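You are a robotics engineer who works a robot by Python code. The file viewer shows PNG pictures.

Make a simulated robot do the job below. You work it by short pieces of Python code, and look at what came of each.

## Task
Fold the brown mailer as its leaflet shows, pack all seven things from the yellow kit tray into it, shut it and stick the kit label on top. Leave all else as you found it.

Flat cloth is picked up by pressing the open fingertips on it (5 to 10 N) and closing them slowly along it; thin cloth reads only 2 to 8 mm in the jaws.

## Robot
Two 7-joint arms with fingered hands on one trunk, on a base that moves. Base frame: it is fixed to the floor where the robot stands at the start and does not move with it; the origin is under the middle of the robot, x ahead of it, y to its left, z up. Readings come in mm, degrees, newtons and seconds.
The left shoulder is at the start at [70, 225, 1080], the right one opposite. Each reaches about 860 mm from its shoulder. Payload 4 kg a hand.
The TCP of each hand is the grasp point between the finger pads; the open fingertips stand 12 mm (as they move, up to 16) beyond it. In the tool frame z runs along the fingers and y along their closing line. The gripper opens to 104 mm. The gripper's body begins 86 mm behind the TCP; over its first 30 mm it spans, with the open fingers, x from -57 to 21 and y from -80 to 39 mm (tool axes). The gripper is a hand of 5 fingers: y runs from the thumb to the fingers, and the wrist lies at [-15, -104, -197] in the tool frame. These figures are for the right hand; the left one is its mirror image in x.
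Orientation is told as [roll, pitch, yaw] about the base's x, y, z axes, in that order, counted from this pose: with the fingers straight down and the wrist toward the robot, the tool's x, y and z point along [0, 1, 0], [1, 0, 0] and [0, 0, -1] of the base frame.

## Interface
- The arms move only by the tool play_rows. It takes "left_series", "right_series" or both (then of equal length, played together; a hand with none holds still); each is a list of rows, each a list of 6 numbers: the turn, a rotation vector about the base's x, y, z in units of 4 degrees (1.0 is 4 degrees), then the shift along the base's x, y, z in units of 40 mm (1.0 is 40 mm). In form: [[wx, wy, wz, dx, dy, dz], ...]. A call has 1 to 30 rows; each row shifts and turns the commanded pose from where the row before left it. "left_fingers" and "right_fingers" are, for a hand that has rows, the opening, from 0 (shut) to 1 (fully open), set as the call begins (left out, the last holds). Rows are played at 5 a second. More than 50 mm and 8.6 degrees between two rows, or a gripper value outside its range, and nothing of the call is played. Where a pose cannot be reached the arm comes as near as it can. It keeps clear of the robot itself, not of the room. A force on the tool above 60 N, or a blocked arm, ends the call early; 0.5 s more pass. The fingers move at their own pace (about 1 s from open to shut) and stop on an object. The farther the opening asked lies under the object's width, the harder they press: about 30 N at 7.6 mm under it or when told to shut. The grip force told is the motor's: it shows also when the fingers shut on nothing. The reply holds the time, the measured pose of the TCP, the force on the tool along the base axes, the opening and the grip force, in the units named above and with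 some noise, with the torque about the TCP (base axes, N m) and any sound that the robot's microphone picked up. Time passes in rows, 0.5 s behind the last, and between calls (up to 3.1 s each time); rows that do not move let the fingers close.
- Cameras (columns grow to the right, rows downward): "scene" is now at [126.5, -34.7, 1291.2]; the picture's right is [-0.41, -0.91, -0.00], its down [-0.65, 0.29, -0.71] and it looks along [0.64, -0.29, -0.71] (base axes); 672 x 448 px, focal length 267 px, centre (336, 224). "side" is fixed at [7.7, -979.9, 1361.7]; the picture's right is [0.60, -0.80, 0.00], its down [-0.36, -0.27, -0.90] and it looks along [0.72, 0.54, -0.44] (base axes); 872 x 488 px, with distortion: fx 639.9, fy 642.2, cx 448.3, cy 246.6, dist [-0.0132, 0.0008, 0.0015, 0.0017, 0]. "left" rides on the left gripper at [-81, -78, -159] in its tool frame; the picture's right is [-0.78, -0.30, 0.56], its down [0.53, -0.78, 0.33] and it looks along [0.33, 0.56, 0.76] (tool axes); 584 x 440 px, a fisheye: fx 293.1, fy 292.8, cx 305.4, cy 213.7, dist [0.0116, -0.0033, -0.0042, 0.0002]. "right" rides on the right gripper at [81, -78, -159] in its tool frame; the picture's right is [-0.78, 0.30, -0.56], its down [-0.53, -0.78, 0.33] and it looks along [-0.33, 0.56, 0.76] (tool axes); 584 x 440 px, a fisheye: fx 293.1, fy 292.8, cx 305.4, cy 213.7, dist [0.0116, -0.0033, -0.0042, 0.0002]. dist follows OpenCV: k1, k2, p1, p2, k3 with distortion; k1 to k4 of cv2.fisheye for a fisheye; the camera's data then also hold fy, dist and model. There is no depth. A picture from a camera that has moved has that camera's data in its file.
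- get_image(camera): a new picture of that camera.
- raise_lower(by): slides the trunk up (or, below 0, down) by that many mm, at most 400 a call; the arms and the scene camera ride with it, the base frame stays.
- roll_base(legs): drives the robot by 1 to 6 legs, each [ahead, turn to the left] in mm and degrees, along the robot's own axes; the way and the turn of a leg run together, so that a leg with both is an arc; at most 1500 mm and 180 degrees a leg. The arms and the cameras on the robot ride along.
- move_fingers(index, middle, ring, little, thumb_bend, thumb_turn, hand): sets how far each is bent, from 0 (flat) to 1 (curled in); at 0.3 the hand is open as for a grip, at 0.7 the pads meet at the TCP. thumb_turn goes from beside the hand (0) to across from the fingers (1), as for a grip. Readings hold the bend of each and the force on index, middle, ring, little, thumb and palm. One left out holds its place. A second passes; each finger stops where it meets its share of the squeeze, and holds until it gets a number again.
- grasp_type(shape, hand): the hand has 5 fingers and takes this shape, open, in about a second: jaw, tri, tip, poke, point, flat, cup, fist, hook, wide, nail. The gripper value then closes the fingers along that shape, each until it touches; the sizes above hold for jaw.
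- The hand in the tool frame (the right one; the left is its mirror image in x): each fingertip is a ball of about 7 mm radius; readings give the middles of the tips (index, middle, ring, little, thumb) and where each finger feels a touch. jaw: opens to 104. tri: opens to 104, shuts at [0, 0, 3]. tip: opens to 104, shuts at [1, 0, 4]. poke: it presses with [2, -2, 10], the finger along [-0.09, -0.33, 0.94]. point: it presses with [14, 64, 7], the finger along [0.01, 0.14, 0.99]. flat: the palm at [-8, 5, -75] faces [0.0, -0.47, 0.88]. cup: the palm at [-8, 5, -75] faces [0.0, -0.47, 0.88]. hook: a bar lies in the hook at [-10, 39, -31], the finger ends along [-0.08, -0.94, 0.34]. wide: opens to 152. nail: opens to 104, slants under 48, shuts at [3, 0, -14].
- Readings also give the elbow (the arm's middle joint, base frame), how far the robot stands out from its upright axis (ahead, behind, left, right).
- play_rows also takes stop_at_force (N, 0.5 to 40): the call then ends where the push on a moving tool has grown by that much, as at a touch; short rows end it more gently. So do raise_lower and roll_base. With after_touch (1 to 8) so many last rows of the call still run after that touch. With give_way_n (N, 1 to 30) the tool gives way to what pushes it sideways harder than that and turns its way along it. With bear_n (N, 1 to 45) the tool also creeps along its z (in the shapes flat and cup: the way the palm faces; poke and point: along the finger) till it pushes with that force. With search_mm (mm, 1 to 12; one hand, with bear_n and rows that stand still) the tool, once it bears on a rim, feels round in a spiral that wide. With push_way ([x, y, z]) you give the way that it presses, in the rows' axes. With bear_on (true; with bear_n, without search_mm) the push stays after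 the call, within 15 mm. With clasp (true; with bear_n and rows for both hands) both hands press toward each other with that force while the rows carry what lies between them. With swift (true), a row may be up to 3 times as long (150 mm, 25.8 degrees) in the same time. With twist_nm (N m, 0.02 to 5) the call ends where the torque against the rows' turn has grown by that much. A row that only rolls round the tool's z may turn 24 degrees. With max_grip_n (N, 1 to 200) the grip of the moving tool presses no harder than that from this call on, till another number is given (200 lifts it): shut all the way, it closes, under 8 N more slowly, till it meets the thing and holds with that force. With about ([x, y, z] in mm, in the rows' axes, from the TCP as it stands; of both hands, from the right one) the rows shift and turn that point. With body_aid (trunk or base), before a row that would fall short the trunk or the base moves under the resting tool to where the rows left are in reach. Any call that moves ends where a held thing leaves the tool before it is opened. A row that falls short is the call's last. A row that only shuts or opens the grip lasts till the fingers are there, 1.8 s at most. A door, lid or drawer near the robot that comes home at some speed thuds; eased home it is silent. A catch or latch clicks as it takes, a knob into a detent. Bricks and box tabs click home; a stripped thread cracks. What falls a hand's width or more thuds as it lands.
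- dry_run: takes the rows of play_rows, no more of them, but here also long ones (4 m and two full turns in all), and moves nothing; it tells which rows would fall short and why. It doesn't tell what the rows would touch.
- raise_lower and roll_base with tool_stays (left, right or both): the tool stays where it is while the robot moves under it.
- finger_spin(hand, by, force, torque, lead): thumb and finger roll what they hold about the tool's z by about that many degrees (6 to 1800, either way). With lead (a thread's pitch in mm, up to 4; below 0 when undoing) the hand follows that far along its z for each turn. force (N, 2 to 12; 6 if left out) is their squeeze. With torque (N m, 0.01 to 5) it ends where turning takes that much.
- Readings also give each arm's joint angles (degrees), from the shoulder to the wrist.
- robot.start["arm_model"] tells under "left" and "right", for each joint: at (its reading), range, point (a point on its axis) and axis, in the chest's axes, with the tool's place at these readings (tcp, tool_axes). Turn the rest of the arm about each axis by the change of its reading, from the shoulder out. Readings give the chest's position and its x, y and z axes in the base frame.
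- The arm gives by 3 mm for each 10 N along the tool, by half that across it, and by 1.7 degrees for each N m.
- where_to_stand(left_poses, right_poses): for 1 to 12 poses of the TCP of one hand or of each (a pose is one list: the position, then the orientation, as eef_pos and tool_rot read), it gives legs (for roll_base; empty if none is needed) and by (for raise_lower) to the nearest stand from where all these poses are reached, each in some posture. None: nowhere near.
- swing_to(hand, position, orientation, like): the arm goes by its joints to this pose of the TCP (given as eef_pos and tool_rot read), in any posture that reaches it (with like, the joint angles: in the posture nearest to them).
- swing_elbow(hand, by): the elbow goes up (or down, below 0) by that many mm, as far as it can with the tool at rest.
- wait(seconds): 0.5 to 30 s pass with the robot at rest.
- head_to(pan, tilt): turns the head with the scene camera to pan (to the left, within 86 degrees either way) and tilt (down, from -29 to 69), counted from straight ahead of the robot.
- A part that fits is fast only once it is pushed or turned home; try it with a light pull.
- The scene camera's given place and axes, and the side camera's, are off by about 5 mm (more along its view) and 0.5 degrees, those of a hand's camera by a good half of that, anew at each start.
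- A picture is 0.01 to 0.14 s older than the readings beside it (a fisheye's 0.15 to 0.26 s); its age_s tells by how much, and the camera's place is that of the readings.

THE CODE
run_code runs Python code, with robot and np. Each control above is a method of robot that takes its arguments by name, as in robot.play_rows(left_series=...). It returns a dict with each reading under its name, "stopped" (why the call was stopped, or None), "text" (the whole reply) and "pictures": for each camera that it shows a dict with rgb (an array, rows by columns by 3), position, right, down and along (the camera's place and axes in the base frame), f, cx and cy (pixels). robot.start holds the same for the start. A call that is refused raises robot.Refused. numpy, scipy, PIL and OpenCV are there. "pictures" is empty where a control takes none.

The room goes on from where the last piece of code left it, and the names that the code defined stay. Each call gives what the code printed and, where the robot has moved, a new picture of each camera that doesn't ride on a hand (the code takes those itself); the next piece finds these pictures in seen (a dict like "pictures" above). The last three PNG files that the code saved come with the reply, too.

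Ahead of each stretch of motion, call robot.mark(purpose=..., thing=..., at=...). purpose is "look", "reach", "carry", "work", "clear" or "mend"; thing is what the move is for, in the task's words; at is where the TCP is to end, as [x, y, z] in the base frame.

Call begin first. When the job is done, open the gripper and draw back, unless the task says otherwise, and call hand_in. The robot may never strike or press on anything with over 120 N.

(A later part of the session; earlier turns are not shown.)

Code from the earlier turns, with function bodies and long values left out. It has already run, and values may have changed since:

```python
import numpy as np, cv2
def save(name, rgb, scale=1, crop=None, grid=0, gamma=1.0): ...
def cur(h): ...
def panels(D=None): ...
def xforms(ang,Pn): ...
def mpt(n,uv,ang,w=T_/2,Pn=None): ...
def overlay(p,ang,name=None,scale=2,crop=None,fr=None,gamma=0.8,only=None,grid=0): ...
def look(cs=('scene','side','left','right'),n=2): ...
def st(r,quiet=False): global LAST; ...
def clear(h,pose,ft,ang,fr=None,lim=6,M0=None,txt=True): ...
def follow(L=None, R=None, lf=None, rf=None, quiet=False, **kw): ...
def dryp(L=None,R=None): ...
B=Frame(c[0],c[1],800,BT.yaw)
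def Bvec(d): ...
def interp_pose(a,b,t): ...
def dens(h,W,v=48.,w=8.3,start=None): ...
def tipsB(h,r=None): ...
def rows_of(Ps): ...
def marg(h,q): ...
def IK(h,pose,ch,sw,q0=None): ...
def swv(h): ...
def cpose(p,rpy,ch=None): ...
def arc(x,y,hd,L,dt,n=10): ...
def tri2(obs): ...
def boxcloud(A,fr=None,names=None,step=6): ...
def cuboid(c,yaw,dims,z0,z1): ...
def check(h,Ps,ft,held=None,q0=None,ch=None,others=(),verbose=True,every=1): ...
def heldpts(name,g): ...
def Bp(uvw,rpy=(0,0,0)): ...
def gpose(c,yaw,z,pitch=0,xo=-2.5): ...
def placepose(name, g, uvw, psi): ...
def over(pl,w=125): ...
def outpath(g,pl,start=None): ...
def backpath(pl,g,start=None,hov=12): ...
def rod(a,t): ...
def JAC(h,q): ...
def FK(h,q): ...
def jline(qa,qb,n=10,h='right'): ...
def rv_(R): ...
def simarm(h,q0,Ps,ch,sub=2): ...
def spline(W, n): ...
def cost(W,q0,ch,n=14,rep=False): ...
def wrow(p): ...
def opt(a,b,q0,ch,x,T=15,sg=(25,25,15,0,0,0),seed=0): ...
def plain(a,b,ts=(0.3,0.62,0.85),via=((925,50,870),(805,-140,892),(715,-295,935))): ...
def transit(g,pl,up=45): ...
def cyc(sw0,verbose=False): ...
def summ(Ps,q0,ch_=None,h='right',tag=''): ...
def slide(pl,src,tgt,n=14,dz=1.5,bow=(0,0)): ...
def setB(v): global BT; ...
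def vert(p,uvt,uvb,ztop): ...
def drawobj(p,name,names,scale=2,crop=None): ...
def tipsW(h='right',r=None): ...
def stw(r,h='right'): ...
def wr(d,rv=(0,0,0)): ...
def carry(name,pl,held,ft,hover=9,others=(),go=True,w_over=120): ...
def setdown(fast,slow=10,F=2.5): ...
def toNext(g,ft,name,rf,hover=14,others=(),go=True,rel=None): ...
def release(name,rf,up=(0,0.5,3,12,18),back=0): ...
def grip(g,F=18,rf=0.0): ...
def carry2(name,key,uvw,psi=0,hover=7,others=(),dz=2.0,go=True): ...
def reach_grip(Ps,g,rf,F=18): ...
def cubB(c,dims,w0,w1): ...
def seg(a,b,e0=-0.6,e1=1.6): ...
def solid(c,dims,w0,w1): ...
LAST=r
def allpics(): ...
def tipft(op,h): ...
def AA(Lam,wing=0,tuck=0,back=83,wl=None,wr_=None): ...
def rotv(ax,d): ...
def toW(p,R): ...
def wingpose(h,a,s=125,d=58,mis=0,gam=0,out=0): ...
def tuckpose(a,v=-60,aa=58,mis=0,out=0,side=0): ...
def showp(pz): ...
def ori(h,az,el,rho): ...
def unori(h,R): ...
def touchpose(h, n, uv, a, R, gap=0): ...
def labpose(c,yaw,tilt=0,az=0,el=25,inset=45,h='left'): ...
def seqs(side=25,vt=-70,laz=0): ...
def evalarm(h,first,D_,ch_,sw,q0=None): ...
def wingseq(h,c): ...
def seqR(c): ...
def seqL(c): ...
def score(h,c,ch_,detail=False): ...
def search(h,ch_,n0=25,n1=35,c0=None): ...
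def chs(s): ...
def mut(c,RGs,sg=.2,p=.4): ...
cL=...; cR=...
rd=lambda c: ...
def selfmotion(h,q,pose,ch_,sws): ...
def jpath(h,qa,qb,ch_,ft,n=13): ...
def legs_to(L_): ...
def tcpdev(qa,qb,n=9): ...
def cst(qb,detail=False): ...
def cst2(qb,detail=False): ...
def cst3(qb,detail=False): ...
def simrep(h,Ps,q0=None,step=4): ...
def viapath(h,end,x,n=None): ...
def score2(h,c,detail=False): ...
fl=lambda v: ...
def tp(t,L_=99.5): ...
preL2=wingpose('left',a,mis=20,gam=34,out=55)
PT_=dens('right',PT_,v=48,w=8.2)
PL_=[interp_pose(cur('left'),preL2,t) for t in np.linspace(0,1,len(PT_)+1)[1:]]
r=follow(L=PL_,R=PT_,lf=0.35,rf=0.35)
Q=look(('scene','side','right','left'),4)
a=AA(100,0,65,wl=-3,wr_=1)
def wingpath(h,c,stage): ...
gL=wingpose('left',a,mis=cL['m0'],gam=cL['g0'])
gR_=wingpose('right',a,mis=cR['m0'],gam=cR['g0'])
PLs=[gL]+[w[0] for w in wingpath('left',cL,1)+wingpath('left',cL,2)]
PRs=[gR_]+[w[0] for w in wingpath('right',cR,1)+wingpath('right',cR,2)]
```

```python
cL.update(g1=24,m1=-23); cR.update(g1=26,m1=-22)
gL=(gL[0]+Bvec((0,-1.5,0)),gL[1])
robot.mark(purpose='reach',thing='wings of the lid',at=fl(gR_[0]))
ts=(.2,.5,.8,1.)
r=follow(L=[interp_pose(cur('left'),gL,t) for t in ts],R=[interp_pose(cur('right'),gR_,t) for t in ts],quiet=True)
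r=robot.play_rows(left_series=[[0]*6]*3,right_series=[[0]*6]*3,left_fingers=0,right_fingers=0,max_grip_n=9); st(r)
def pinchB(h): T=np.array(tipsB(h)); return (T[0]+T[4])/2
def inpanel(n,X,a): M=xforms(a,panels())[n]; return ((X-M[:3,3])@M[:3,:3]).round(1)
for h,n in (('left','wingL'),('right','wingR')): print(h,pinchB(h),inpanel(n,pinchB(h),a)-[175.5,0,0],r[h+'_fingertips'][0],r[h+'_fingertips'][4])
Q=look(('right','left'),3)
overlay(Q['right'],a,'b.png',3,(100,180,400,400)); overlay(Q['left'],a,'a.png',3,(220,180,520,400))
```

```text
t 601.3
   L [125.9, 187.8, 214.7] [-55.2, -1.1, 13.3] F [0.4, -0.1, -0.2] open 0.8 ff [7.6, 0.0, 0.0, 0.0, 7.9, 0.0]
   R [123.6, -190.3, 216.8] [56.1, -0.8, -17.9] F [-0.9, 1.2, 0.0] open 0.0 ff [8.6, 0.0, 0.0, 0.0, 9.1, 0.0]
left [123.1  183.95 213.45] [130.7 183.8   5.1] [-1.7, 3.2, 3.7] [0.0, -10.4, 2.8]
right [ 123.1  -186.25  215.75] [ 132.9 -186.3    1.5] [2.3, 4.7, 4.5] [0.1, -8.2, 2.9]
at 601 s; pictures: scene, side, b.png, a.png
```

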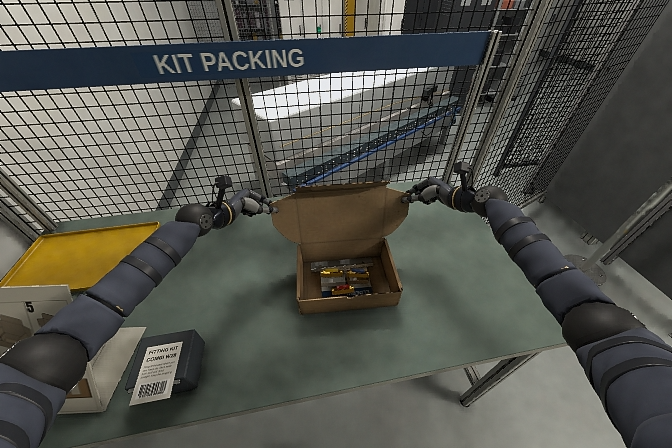

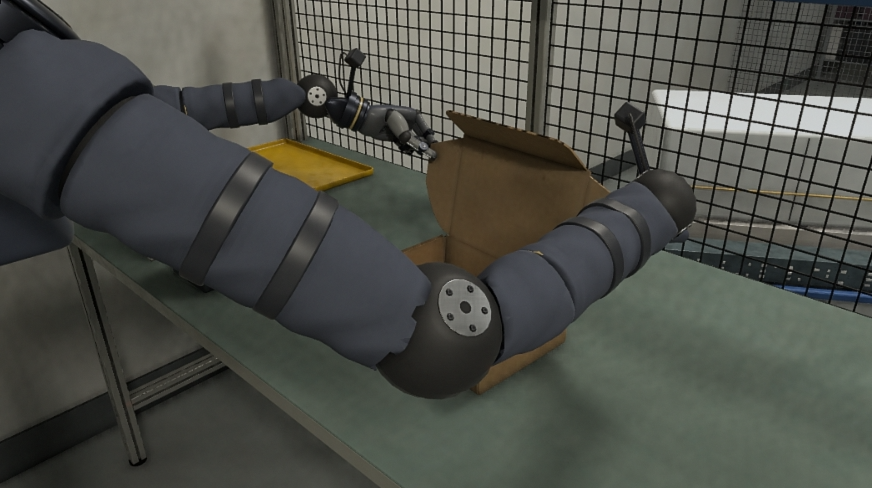

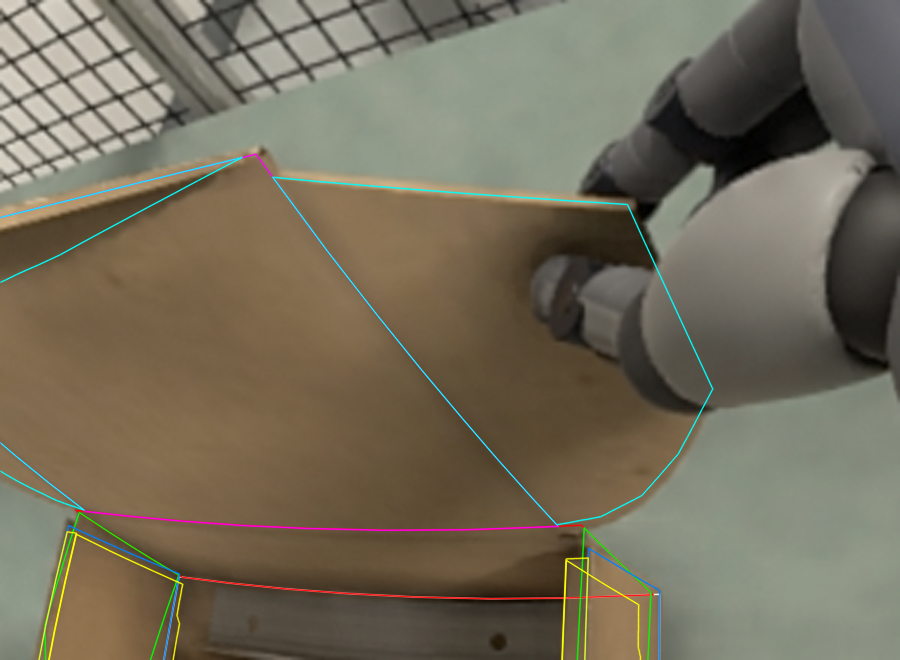

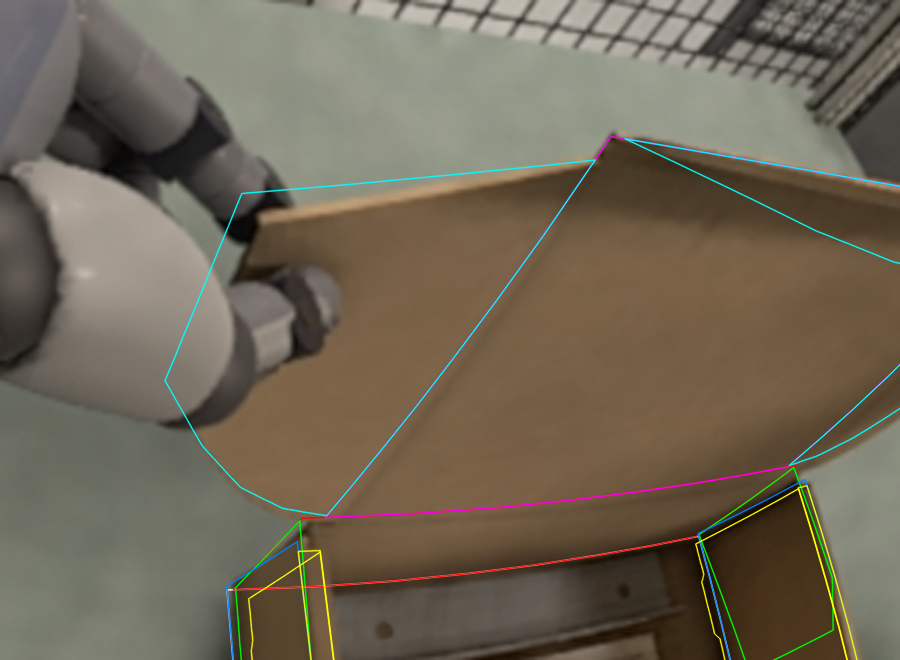

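```python
o=B.w((0,-1.3,0)); setB((o[0],o[1],-10))
OFF={h:(np.array(LAST[h+'_fingertips'][0])+LAST[h+'_fingertips'][4])/2 for h in ('left','right')}
SD={}
for h,n in (('left','wingL'),('right','wingR')):
    p_=inpanel(n,pinchB(h),AA(100,0,57,wl=0,wr_=1)); SD[h]=(p_[0]-175.5,abs(p_[1])-127)
print(SD)
def wpose(h,L_,th,bk,mis,gam):
    pz=wingpose(h,AA(L_,th,57,bk),s=SD[h][0],d=SD[h][1],mis=mis,gam=gam); return (pz[0]+3*pz[1][:,2]-pz[1]@OFF[h],pz[1])
def stage1(h,c):
    out=[]
    for th in (3,7,13,20,28,37,46,55,64,73,81,88,92,94):
        f=th/94; out.append(wpose(h,100-3*min(1,th/12)-6*f,th,83+f,c['m0']+(c['m1']-c['m0'])*f,c['g0']+(c['g1']-c['g0'])*f))
    return out
S1L,S1R=stage1('left',cL),stage1('right',cR)
robot.mark(purpose='work',thing='wings of the lid',at=fl(S1R[-1][0]))
r=follow(L=S1L+[S1L[-1]]*2,R=S1R+[S1R[-1]]*2)
a=AA(91,94,57,84); print(pinchB('left'),pinchB('right'),mpt('wingL',(175.5+SD['left'][0],127+SD['left'][1]),a).round(1))
print(r['right_joint angles'],r['left_joint angles'])
Q=look(('scene','right','left'),3)
overlay(Q['right'],a,'b.png',2); overlay(Q['left'],a,'a.png',2); overlay(Q['scene'],a,'c.png',4,(220,120,480,360))
```

```text
{'left': (np.float64(130.7), np.float64(58.19999999999999)), 'right': (np.float64(132.89999999999998), np.float64(58.0))}
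t 604.7
   L [43.6, 129.3, 218.2] [-67.1, 8.9, 73.5] F [1.5, 2.6, -0.7] open 0.3 ff [10.0, 0.1, 0.0, 0.0, 7.2, 0.1]
   R [41.2, -130.5, 220.6] [65.2, 9.4, -74.4] F [-0.8, -3.8, 1.1] open 0.0 ff [11.7, 0.1, 0.0, 0.0, 8.2, 0.0]
[ 45.95 125.35 218.3 ] [  44.55 -128.7   220.45] [ 44.3 122.9 216.4]
[16.3, 12.3, -19.0, 104.9, -25.2, -66.7, 125.9] [28.0, 1.7, -44.1, 91.5, -38.1, -79.4, 145.8]
at 605 s; pictures: scene, side, b.png, a.png, c.png
```

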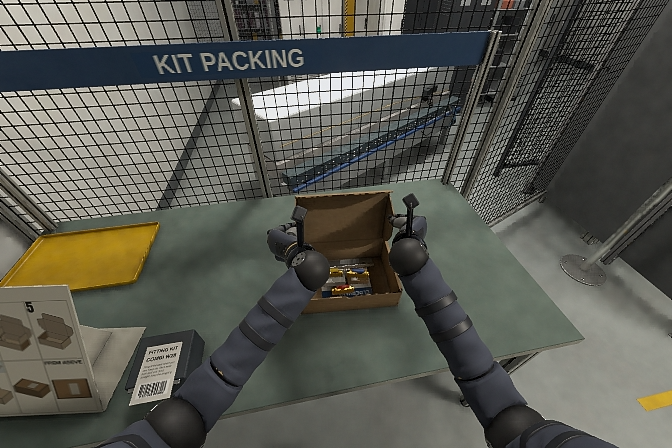

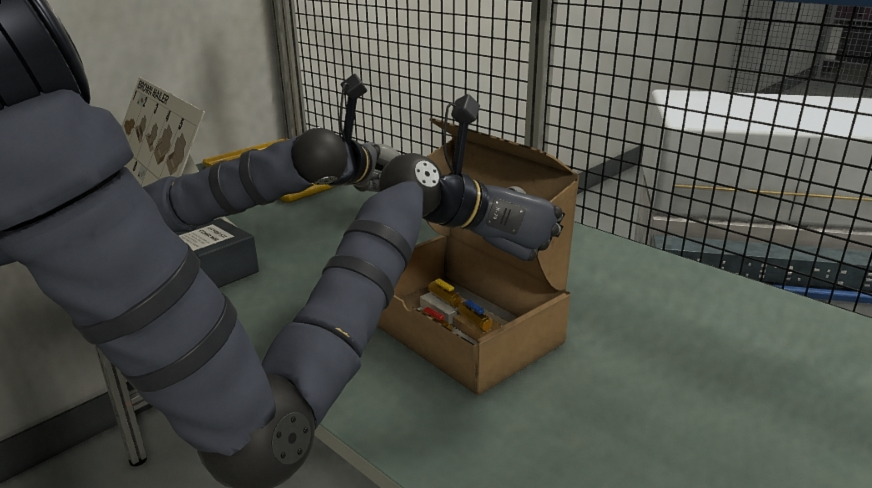

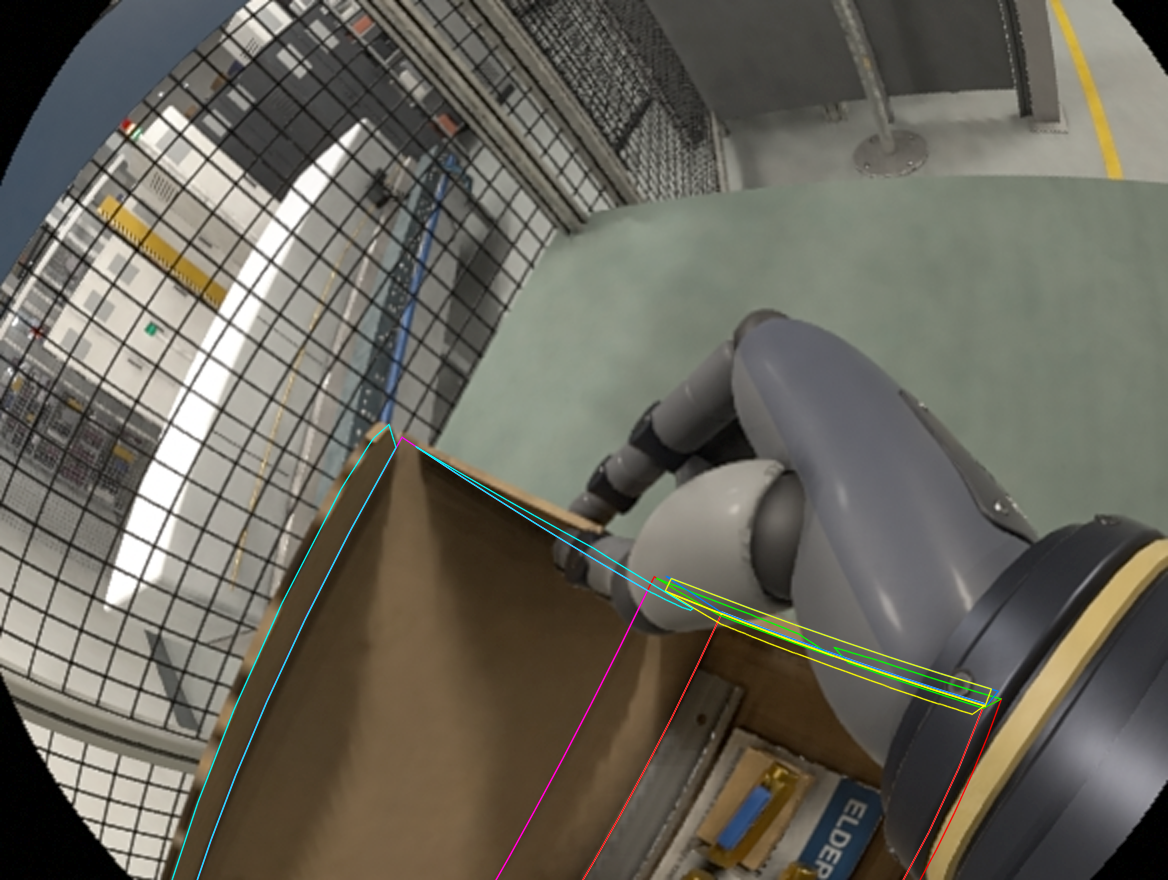

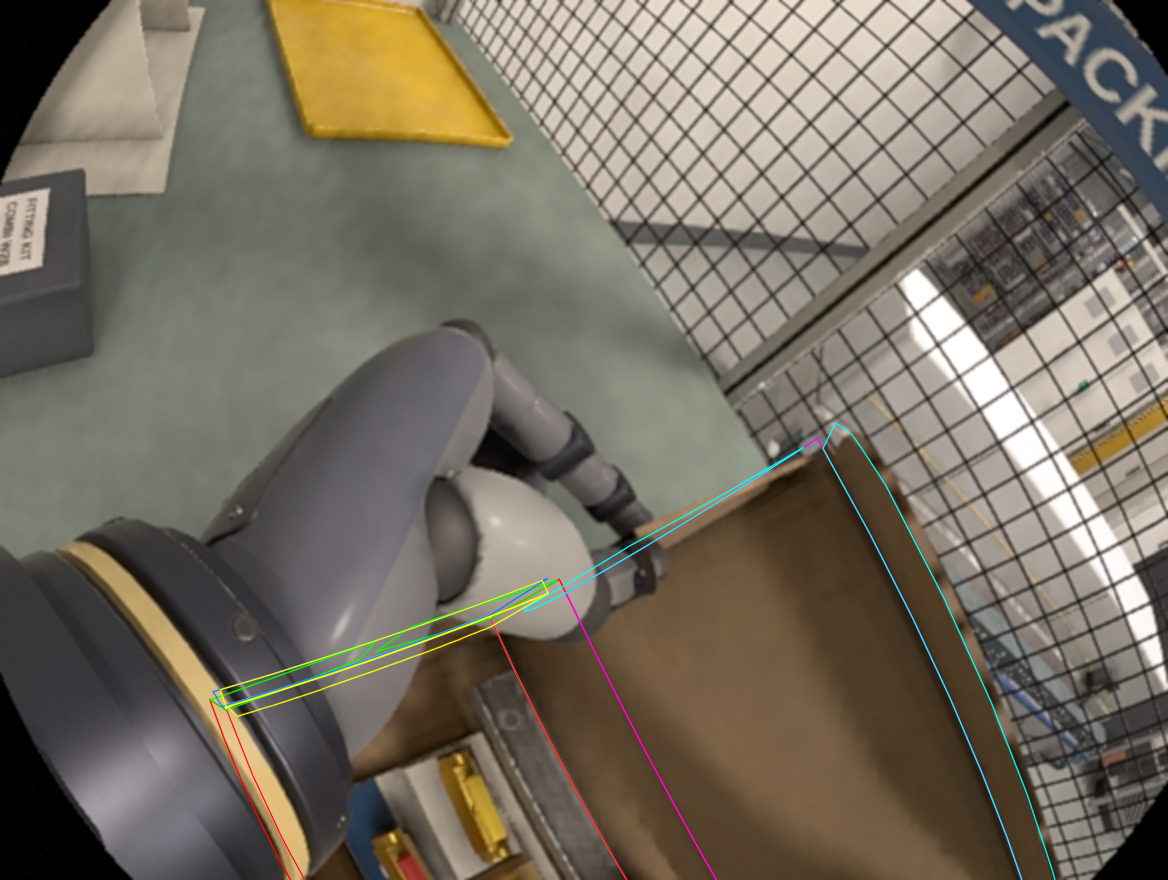

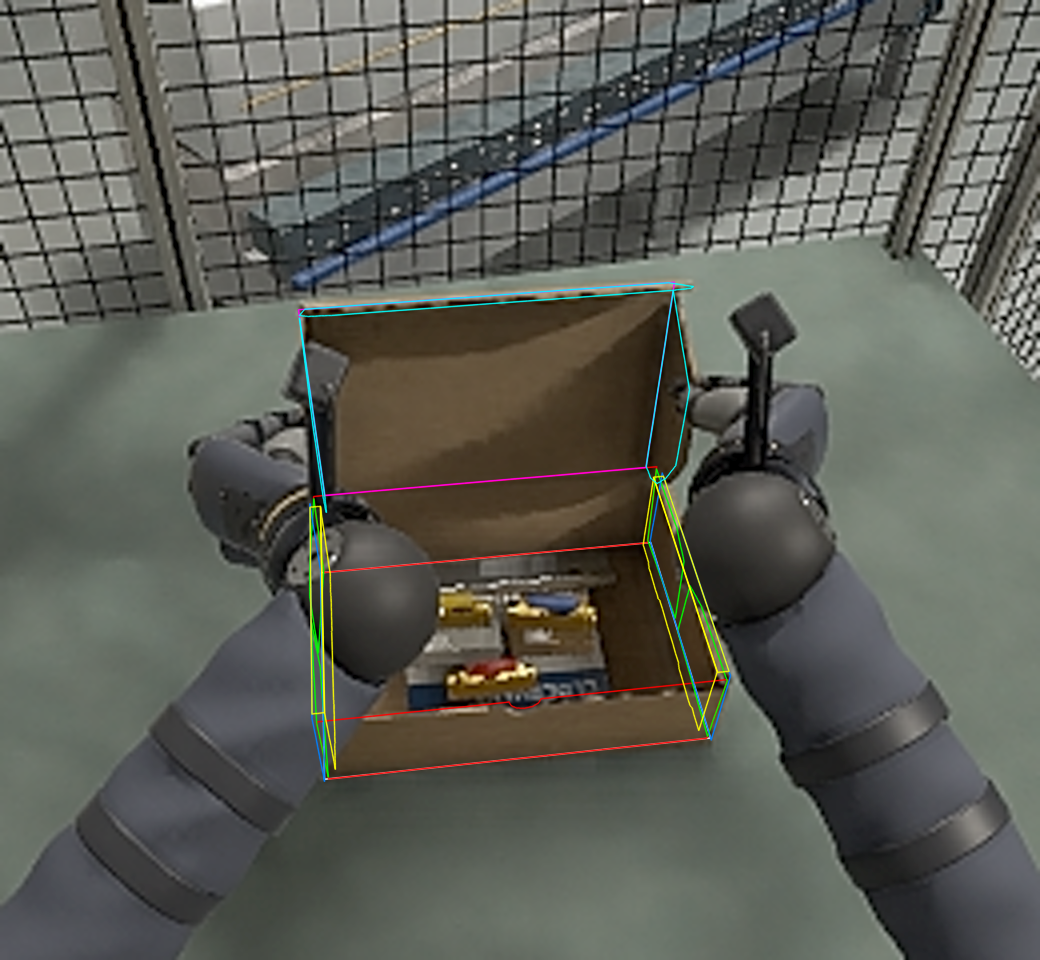

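```python
COR={'left':np.array([0,-3.,-1.]),'right':np.array([0,4.5,-1.])}
def tiltpose(h,c,L_,k=1.):
    f=(91-L_)/46; pz=wpose(h,L_,94,84+2*f,c['m1'],c['g1']+(c['g2']-c['g1'])*f); return (pz[0]+Bvec(COR[h]*k),pz[1])
Ls=(90,87,83,78,73,69,66); ks=(.4,.8,1,1,1,1,1)
T1L=[tiltpose('left',cL,L_,k) for L_,k in zip(Ls,ks)]; T1R=[tiltpose('right',cR,L_,k) for L_,k in zip(Ls,ks)]
robot.mark(purpose='work',thing='lid of the brown mailer',at=fl(tiltpose('right',cR,45)[0]))
r=robot.play_rows(left_series=rows_of([S1L[-1]]+T1L+[T1L[-1]]*2),right_series=rows_of([S1R[-1]]+T1R+[T1R[-1]]*2)); st(r)
a=AA(66,94,57,85); print(pinchB('left'),pinchB('right'),mpt('wingL',(175.5+SD['left'][0],127+SD['left'][1]),a).round(1))
Q=look(('scene','side','right','left'),3)
overlay(Q['side'],a,'b.png',4,(380,130,630,400),only=('wingL','wingR','lid','rimR','back')); save('a.png',Q['side']['rgb'],10,(520,240,600,330),gamma=.7); save('c.png',Q['scene']['rgb'],6,(270,190,430,320),gamma=.6)
```

```text
t 606.8
   L [-11.6, 125.9, 184.1] [-74.2, 8.6, 72.1] F [-0.1, 3.7, 1.4] open 0.2 ff [11.8, 0.0, 0.0, 0.1, 8.8, 0.0]
   R [-13.6, -125.3, 186.2] [73.4, 8.4, -73.0] F [-2.5, -3.8, 5.1] open 0.0 ff [13.4, 0.0, 0.0, 0.0, 9.8, 0.0]
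[ -9.15 121.45 185.1 ] [ -10.3  -122.65  186.4 ] [ -7.6 122.9 180.7]
at 607 s; pictures: scene, side, b.png, a.png, c.png
```

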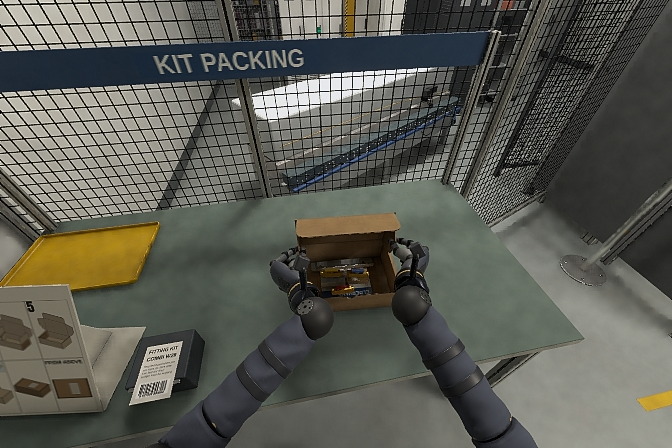

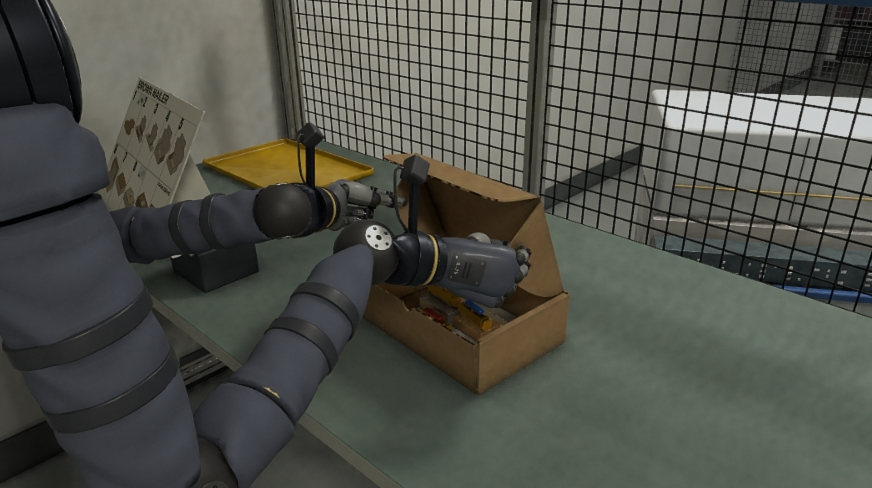

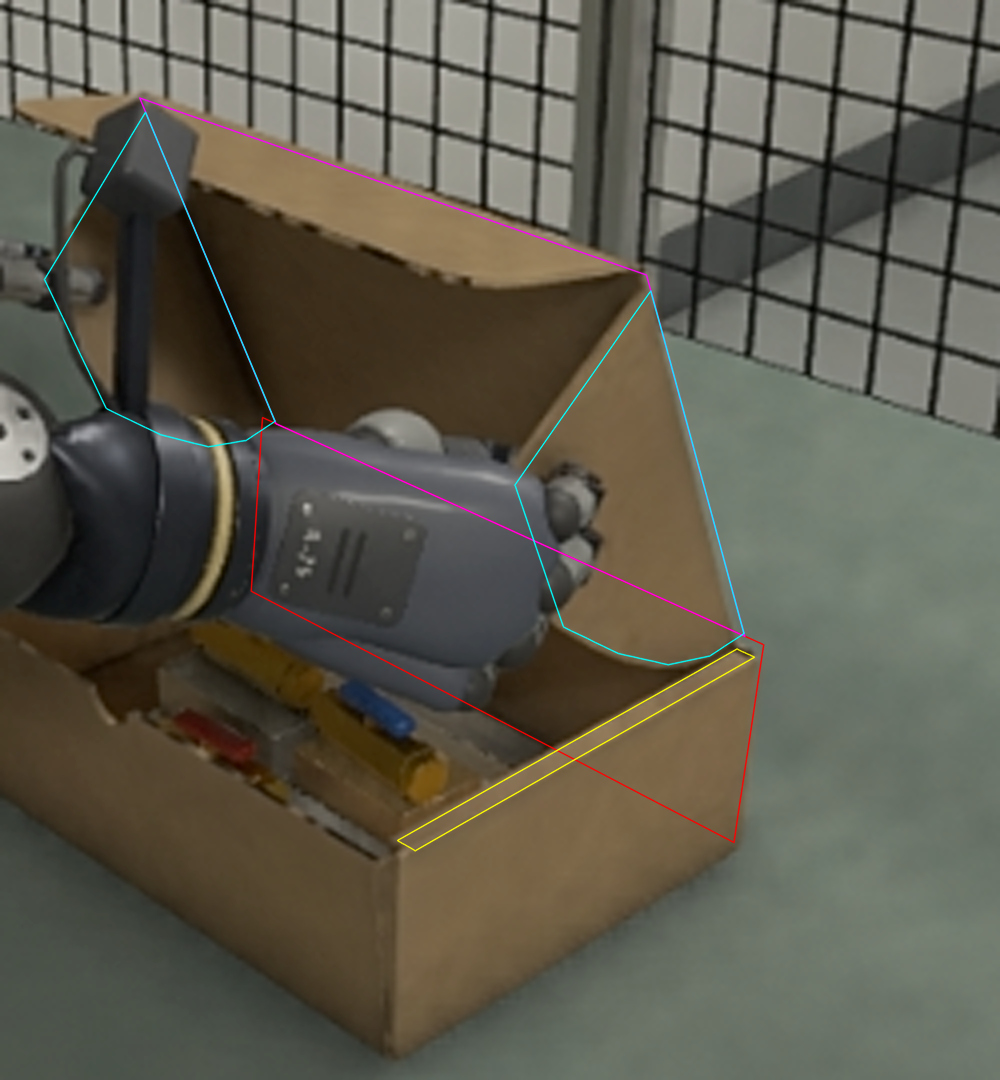

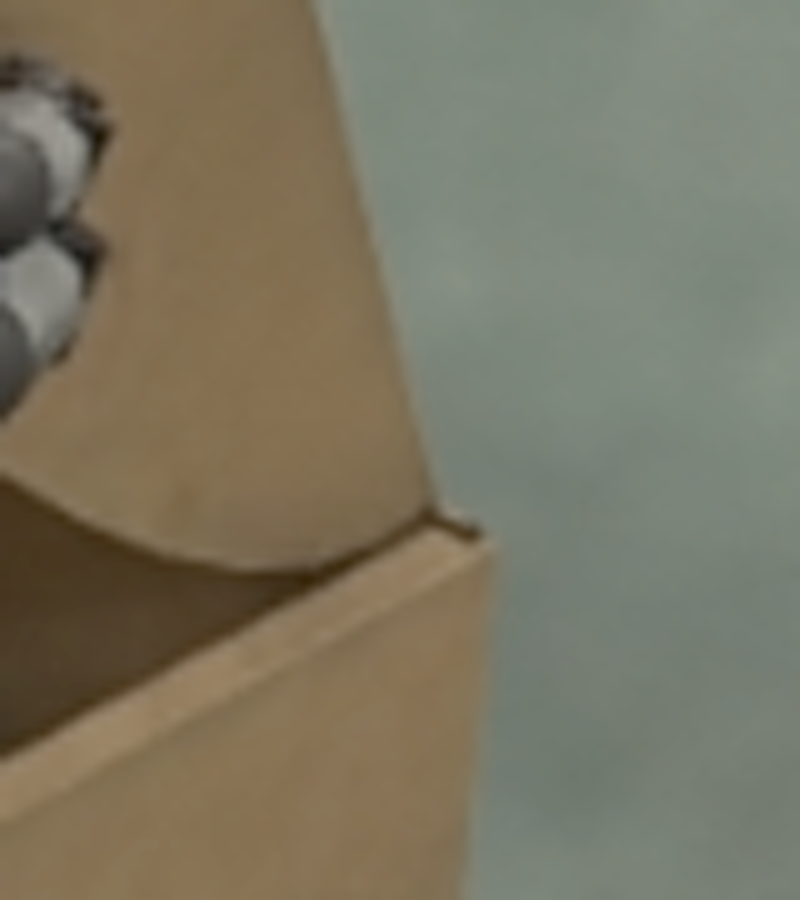

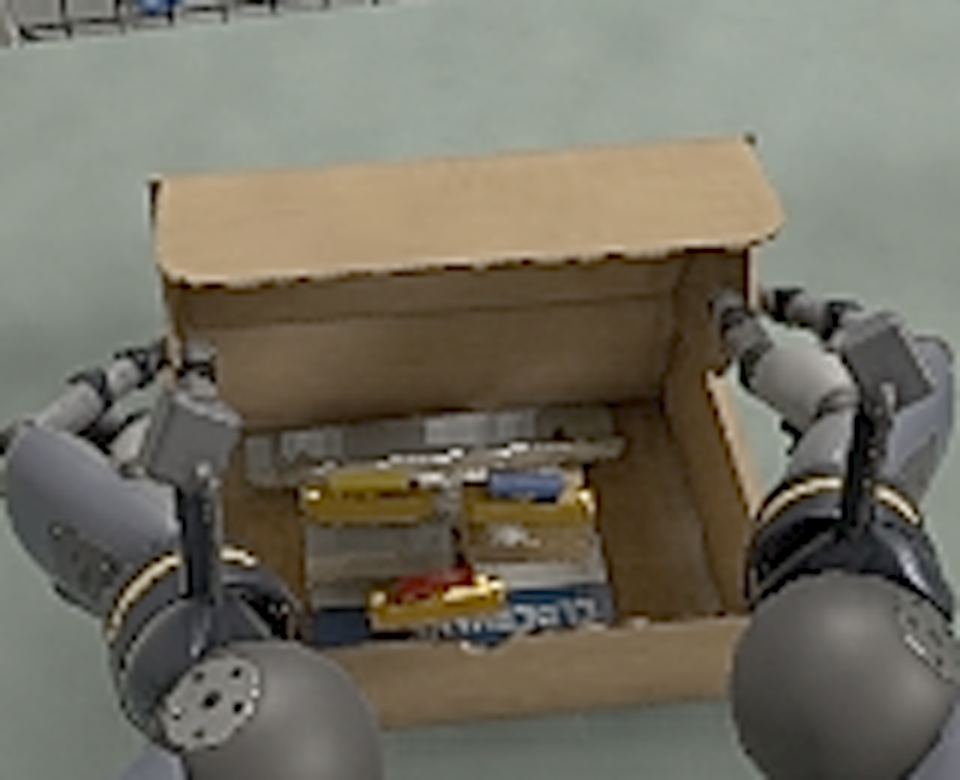

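```python
COR={'left':np.array([0,-2.5,0.]),'right':np.array([0,4.,0.])}
def tiltpose2(h,c,L_):
    f=(91-L_)/46; pz=wpose(h,L_,93.5,88.5,c['m1'],c['g1']+(c['g2']-c['g1'])*f); return (pz[0]+Bvec(COR[h]),pz[1])
Ls=(66,63,59,55,51,48,45.5,44.5)
T2L=[tiltpose2('left',cL,L_) for L_ in Ls]; T2R=[tiltpose2('right',cR,L_) for L_ in Ls]
print(clear('left',T2L[-1],np.array(LAST['left_fingertips']),AA(44.5,93,57,88.5),lim=14)); print(clear('right',T2R[-1],np.array(LAST['right_fingertips']),AA(44.5,93,57,88.5),lim=14))
r=robot.play_rows(left_series=rows_of([T1L[-1]]+T2L+[T2L[-1]]*2),right_series=rows_of([T1R[-1]]+T2R+[T2R[-1]]*2)); st(r)
a=AA(44.5,93.5,57,88.5); print(pinchB('left'),pinchB('right'),mpt('wingL',(175.5+SD['left'][0],127+SD['left'][1]),a).round(1))
print(r['right_joint angles'],r['left_joint angles'])
Q=look(('scene','side','right','left'),3)
overlay(Q['side'],a,'b.png',4,(350,160,630,400),only=('wingL','wingR','lid','rimR','back','tuck')); overlay(Q['left'],a,'a.png',2,only=('wingL','rimL','lid','tuck')); save('c.png',Q['scene']['rgb'],6,(270,200,430,330),gamma=.6)
```

```text
index-wingL:-5.7, thumb-wingL:-1.8, little-sideL:9.8, little-rimL:9.8, little-front:11.5, middle-wingL:12.1, little-earFL:12.9
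index-wingR:-6.2, thumb-wingR:1.2, little-sideR:9.8, little-rimR:9.9, little-front:11.1, middle-wingR:12.4, little-earFR:12.7, little-inR:13.9
t 608.9
   L [-44.1, 126.8, 139.6] [-79.5, 7.1, 70.6] F [-1.6, 2.0, 1.6] open 0.4 ff [12.0, 0.0, 0.0, 0.1, 9.4, 0.0]
   R [-45.7, -123.4, 141.6] [79.7, 6.8, -71.0] F [-3.4, -3.0, 4.6] open 0.0 ff [12.7, 0.0, 0.0, 0.0, 9.5, 0.1]
[-41.9  121.95 141.1 ] [ -42.55 -120.75  142.2 ] [-40.4 123.4 135.3]
[-6.8, 11.7, -18.2, 104.8, -56.5, -41.1, 157.4] [12.7, 7.8, -53.3, 91.7, -60.6, -71.5, 171.8]
at 609 s; pictures: scene, side, b.png, a.png, c.png
```

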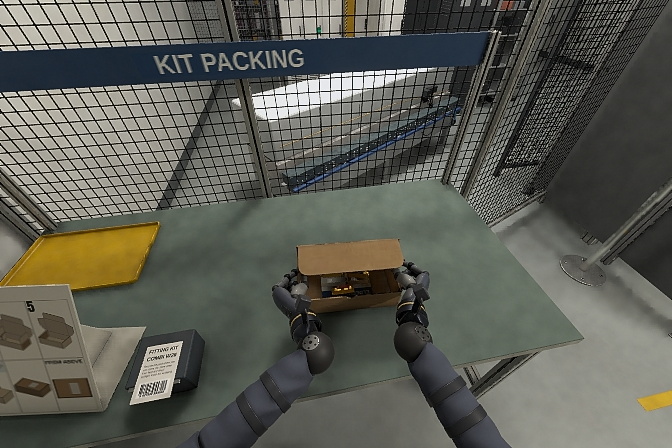

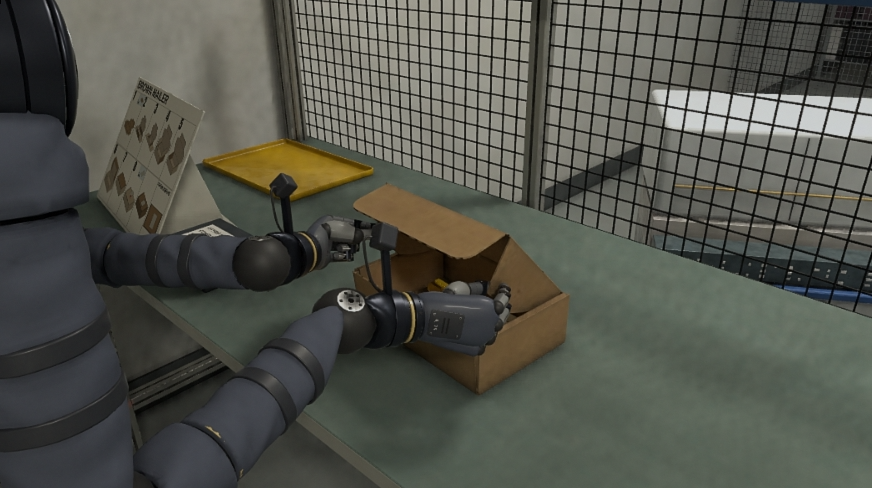

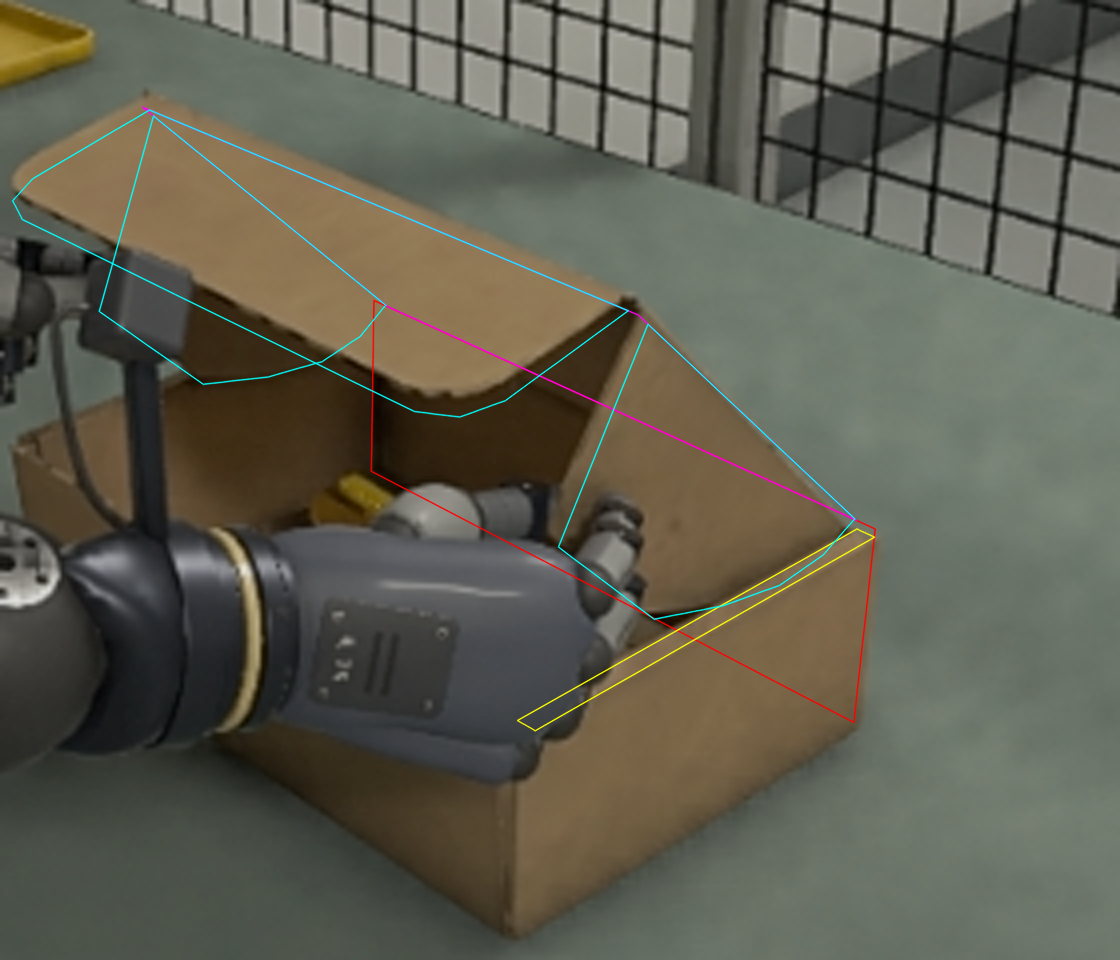

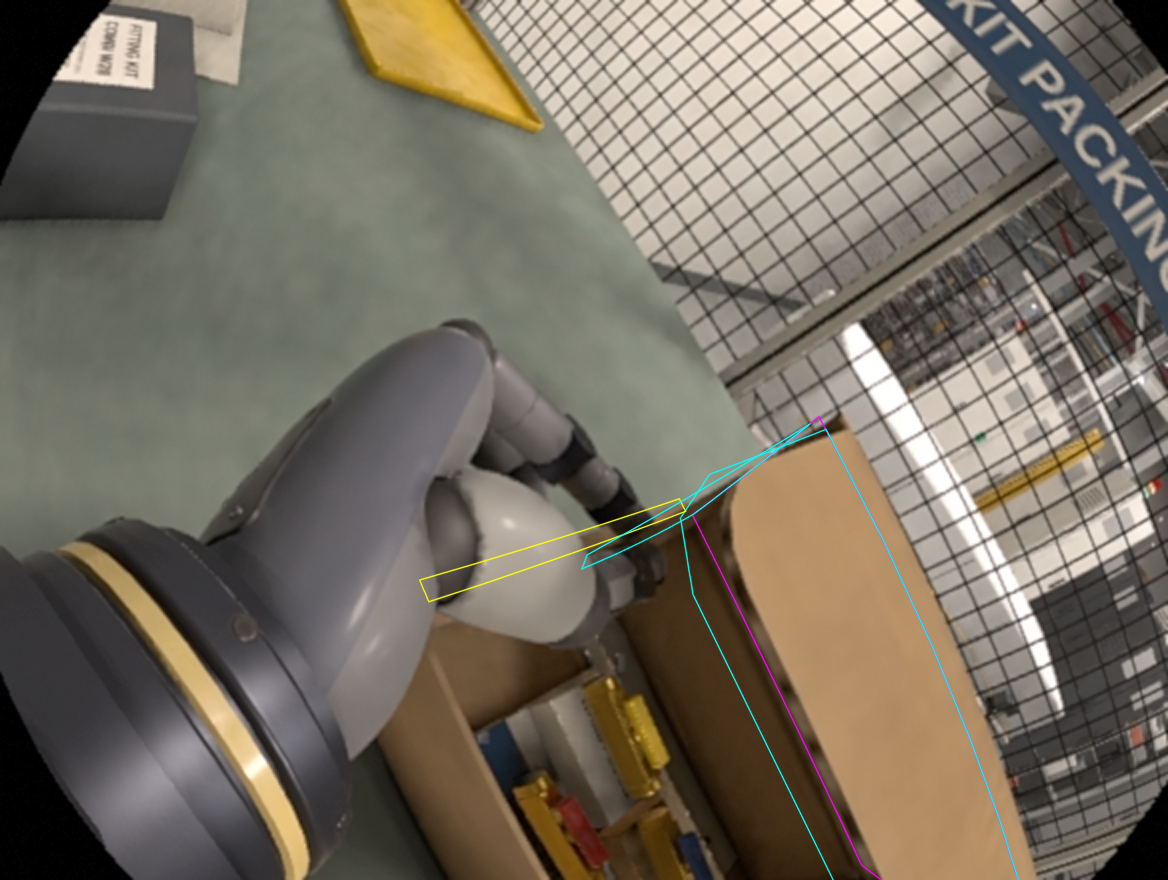

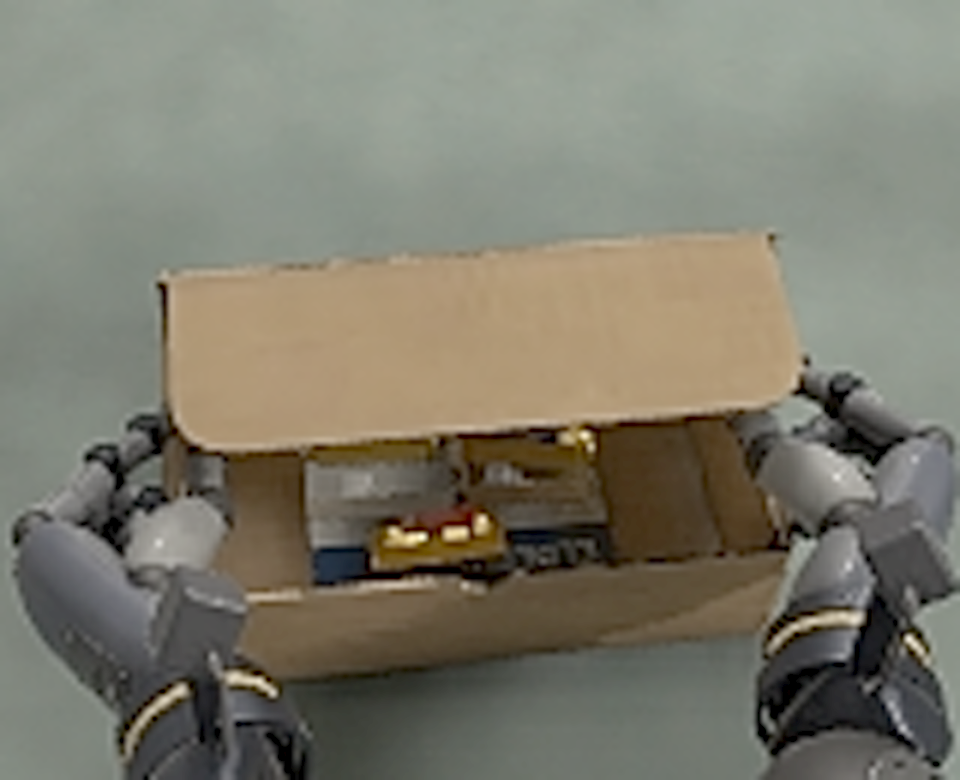

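```python
for h in ('left','right'): print(h,(np.array(LAST[h+'_torque'])@B.R).round(2),LAST[h+'_fingertips'][0],LAST[h+'_fingertips'][4],LAST[h+'_touch'])
a=AA(46.5,94,55,90)
overlay(Q['side'],a,'b.png',4,(350,160,630,400),only=('wingL','wingR','lid','rimR','back','tuck','front','sideR')); overlay(Q['right'],a,'a.png',2,only=('wingR','rimR','lid','tuck','front')); overlay(Q['scene'],a,'c.png',6,(270,200,430,330),only=('wingL','wingR','lid','tuck','front'))
```

```text
left [ 0.01 -0.06  0.11] [-2.9, 3.2, 4.0] [-0.4, -11.1, 2.8] [[-1.8, -1.6, 4.8], None, None, None, [-0.3, -7.0, 0.2]]
right [-0.06 -0.13 -0.18] [2.1, 6.1, 4.5] [0.1, -9.2, 3.0] [[2.5, 2.3, 5.7], None, None, None, [-0.8, -6.8, -6.6]]
at 609 s; pictures: b.png, a.png, c.png
```

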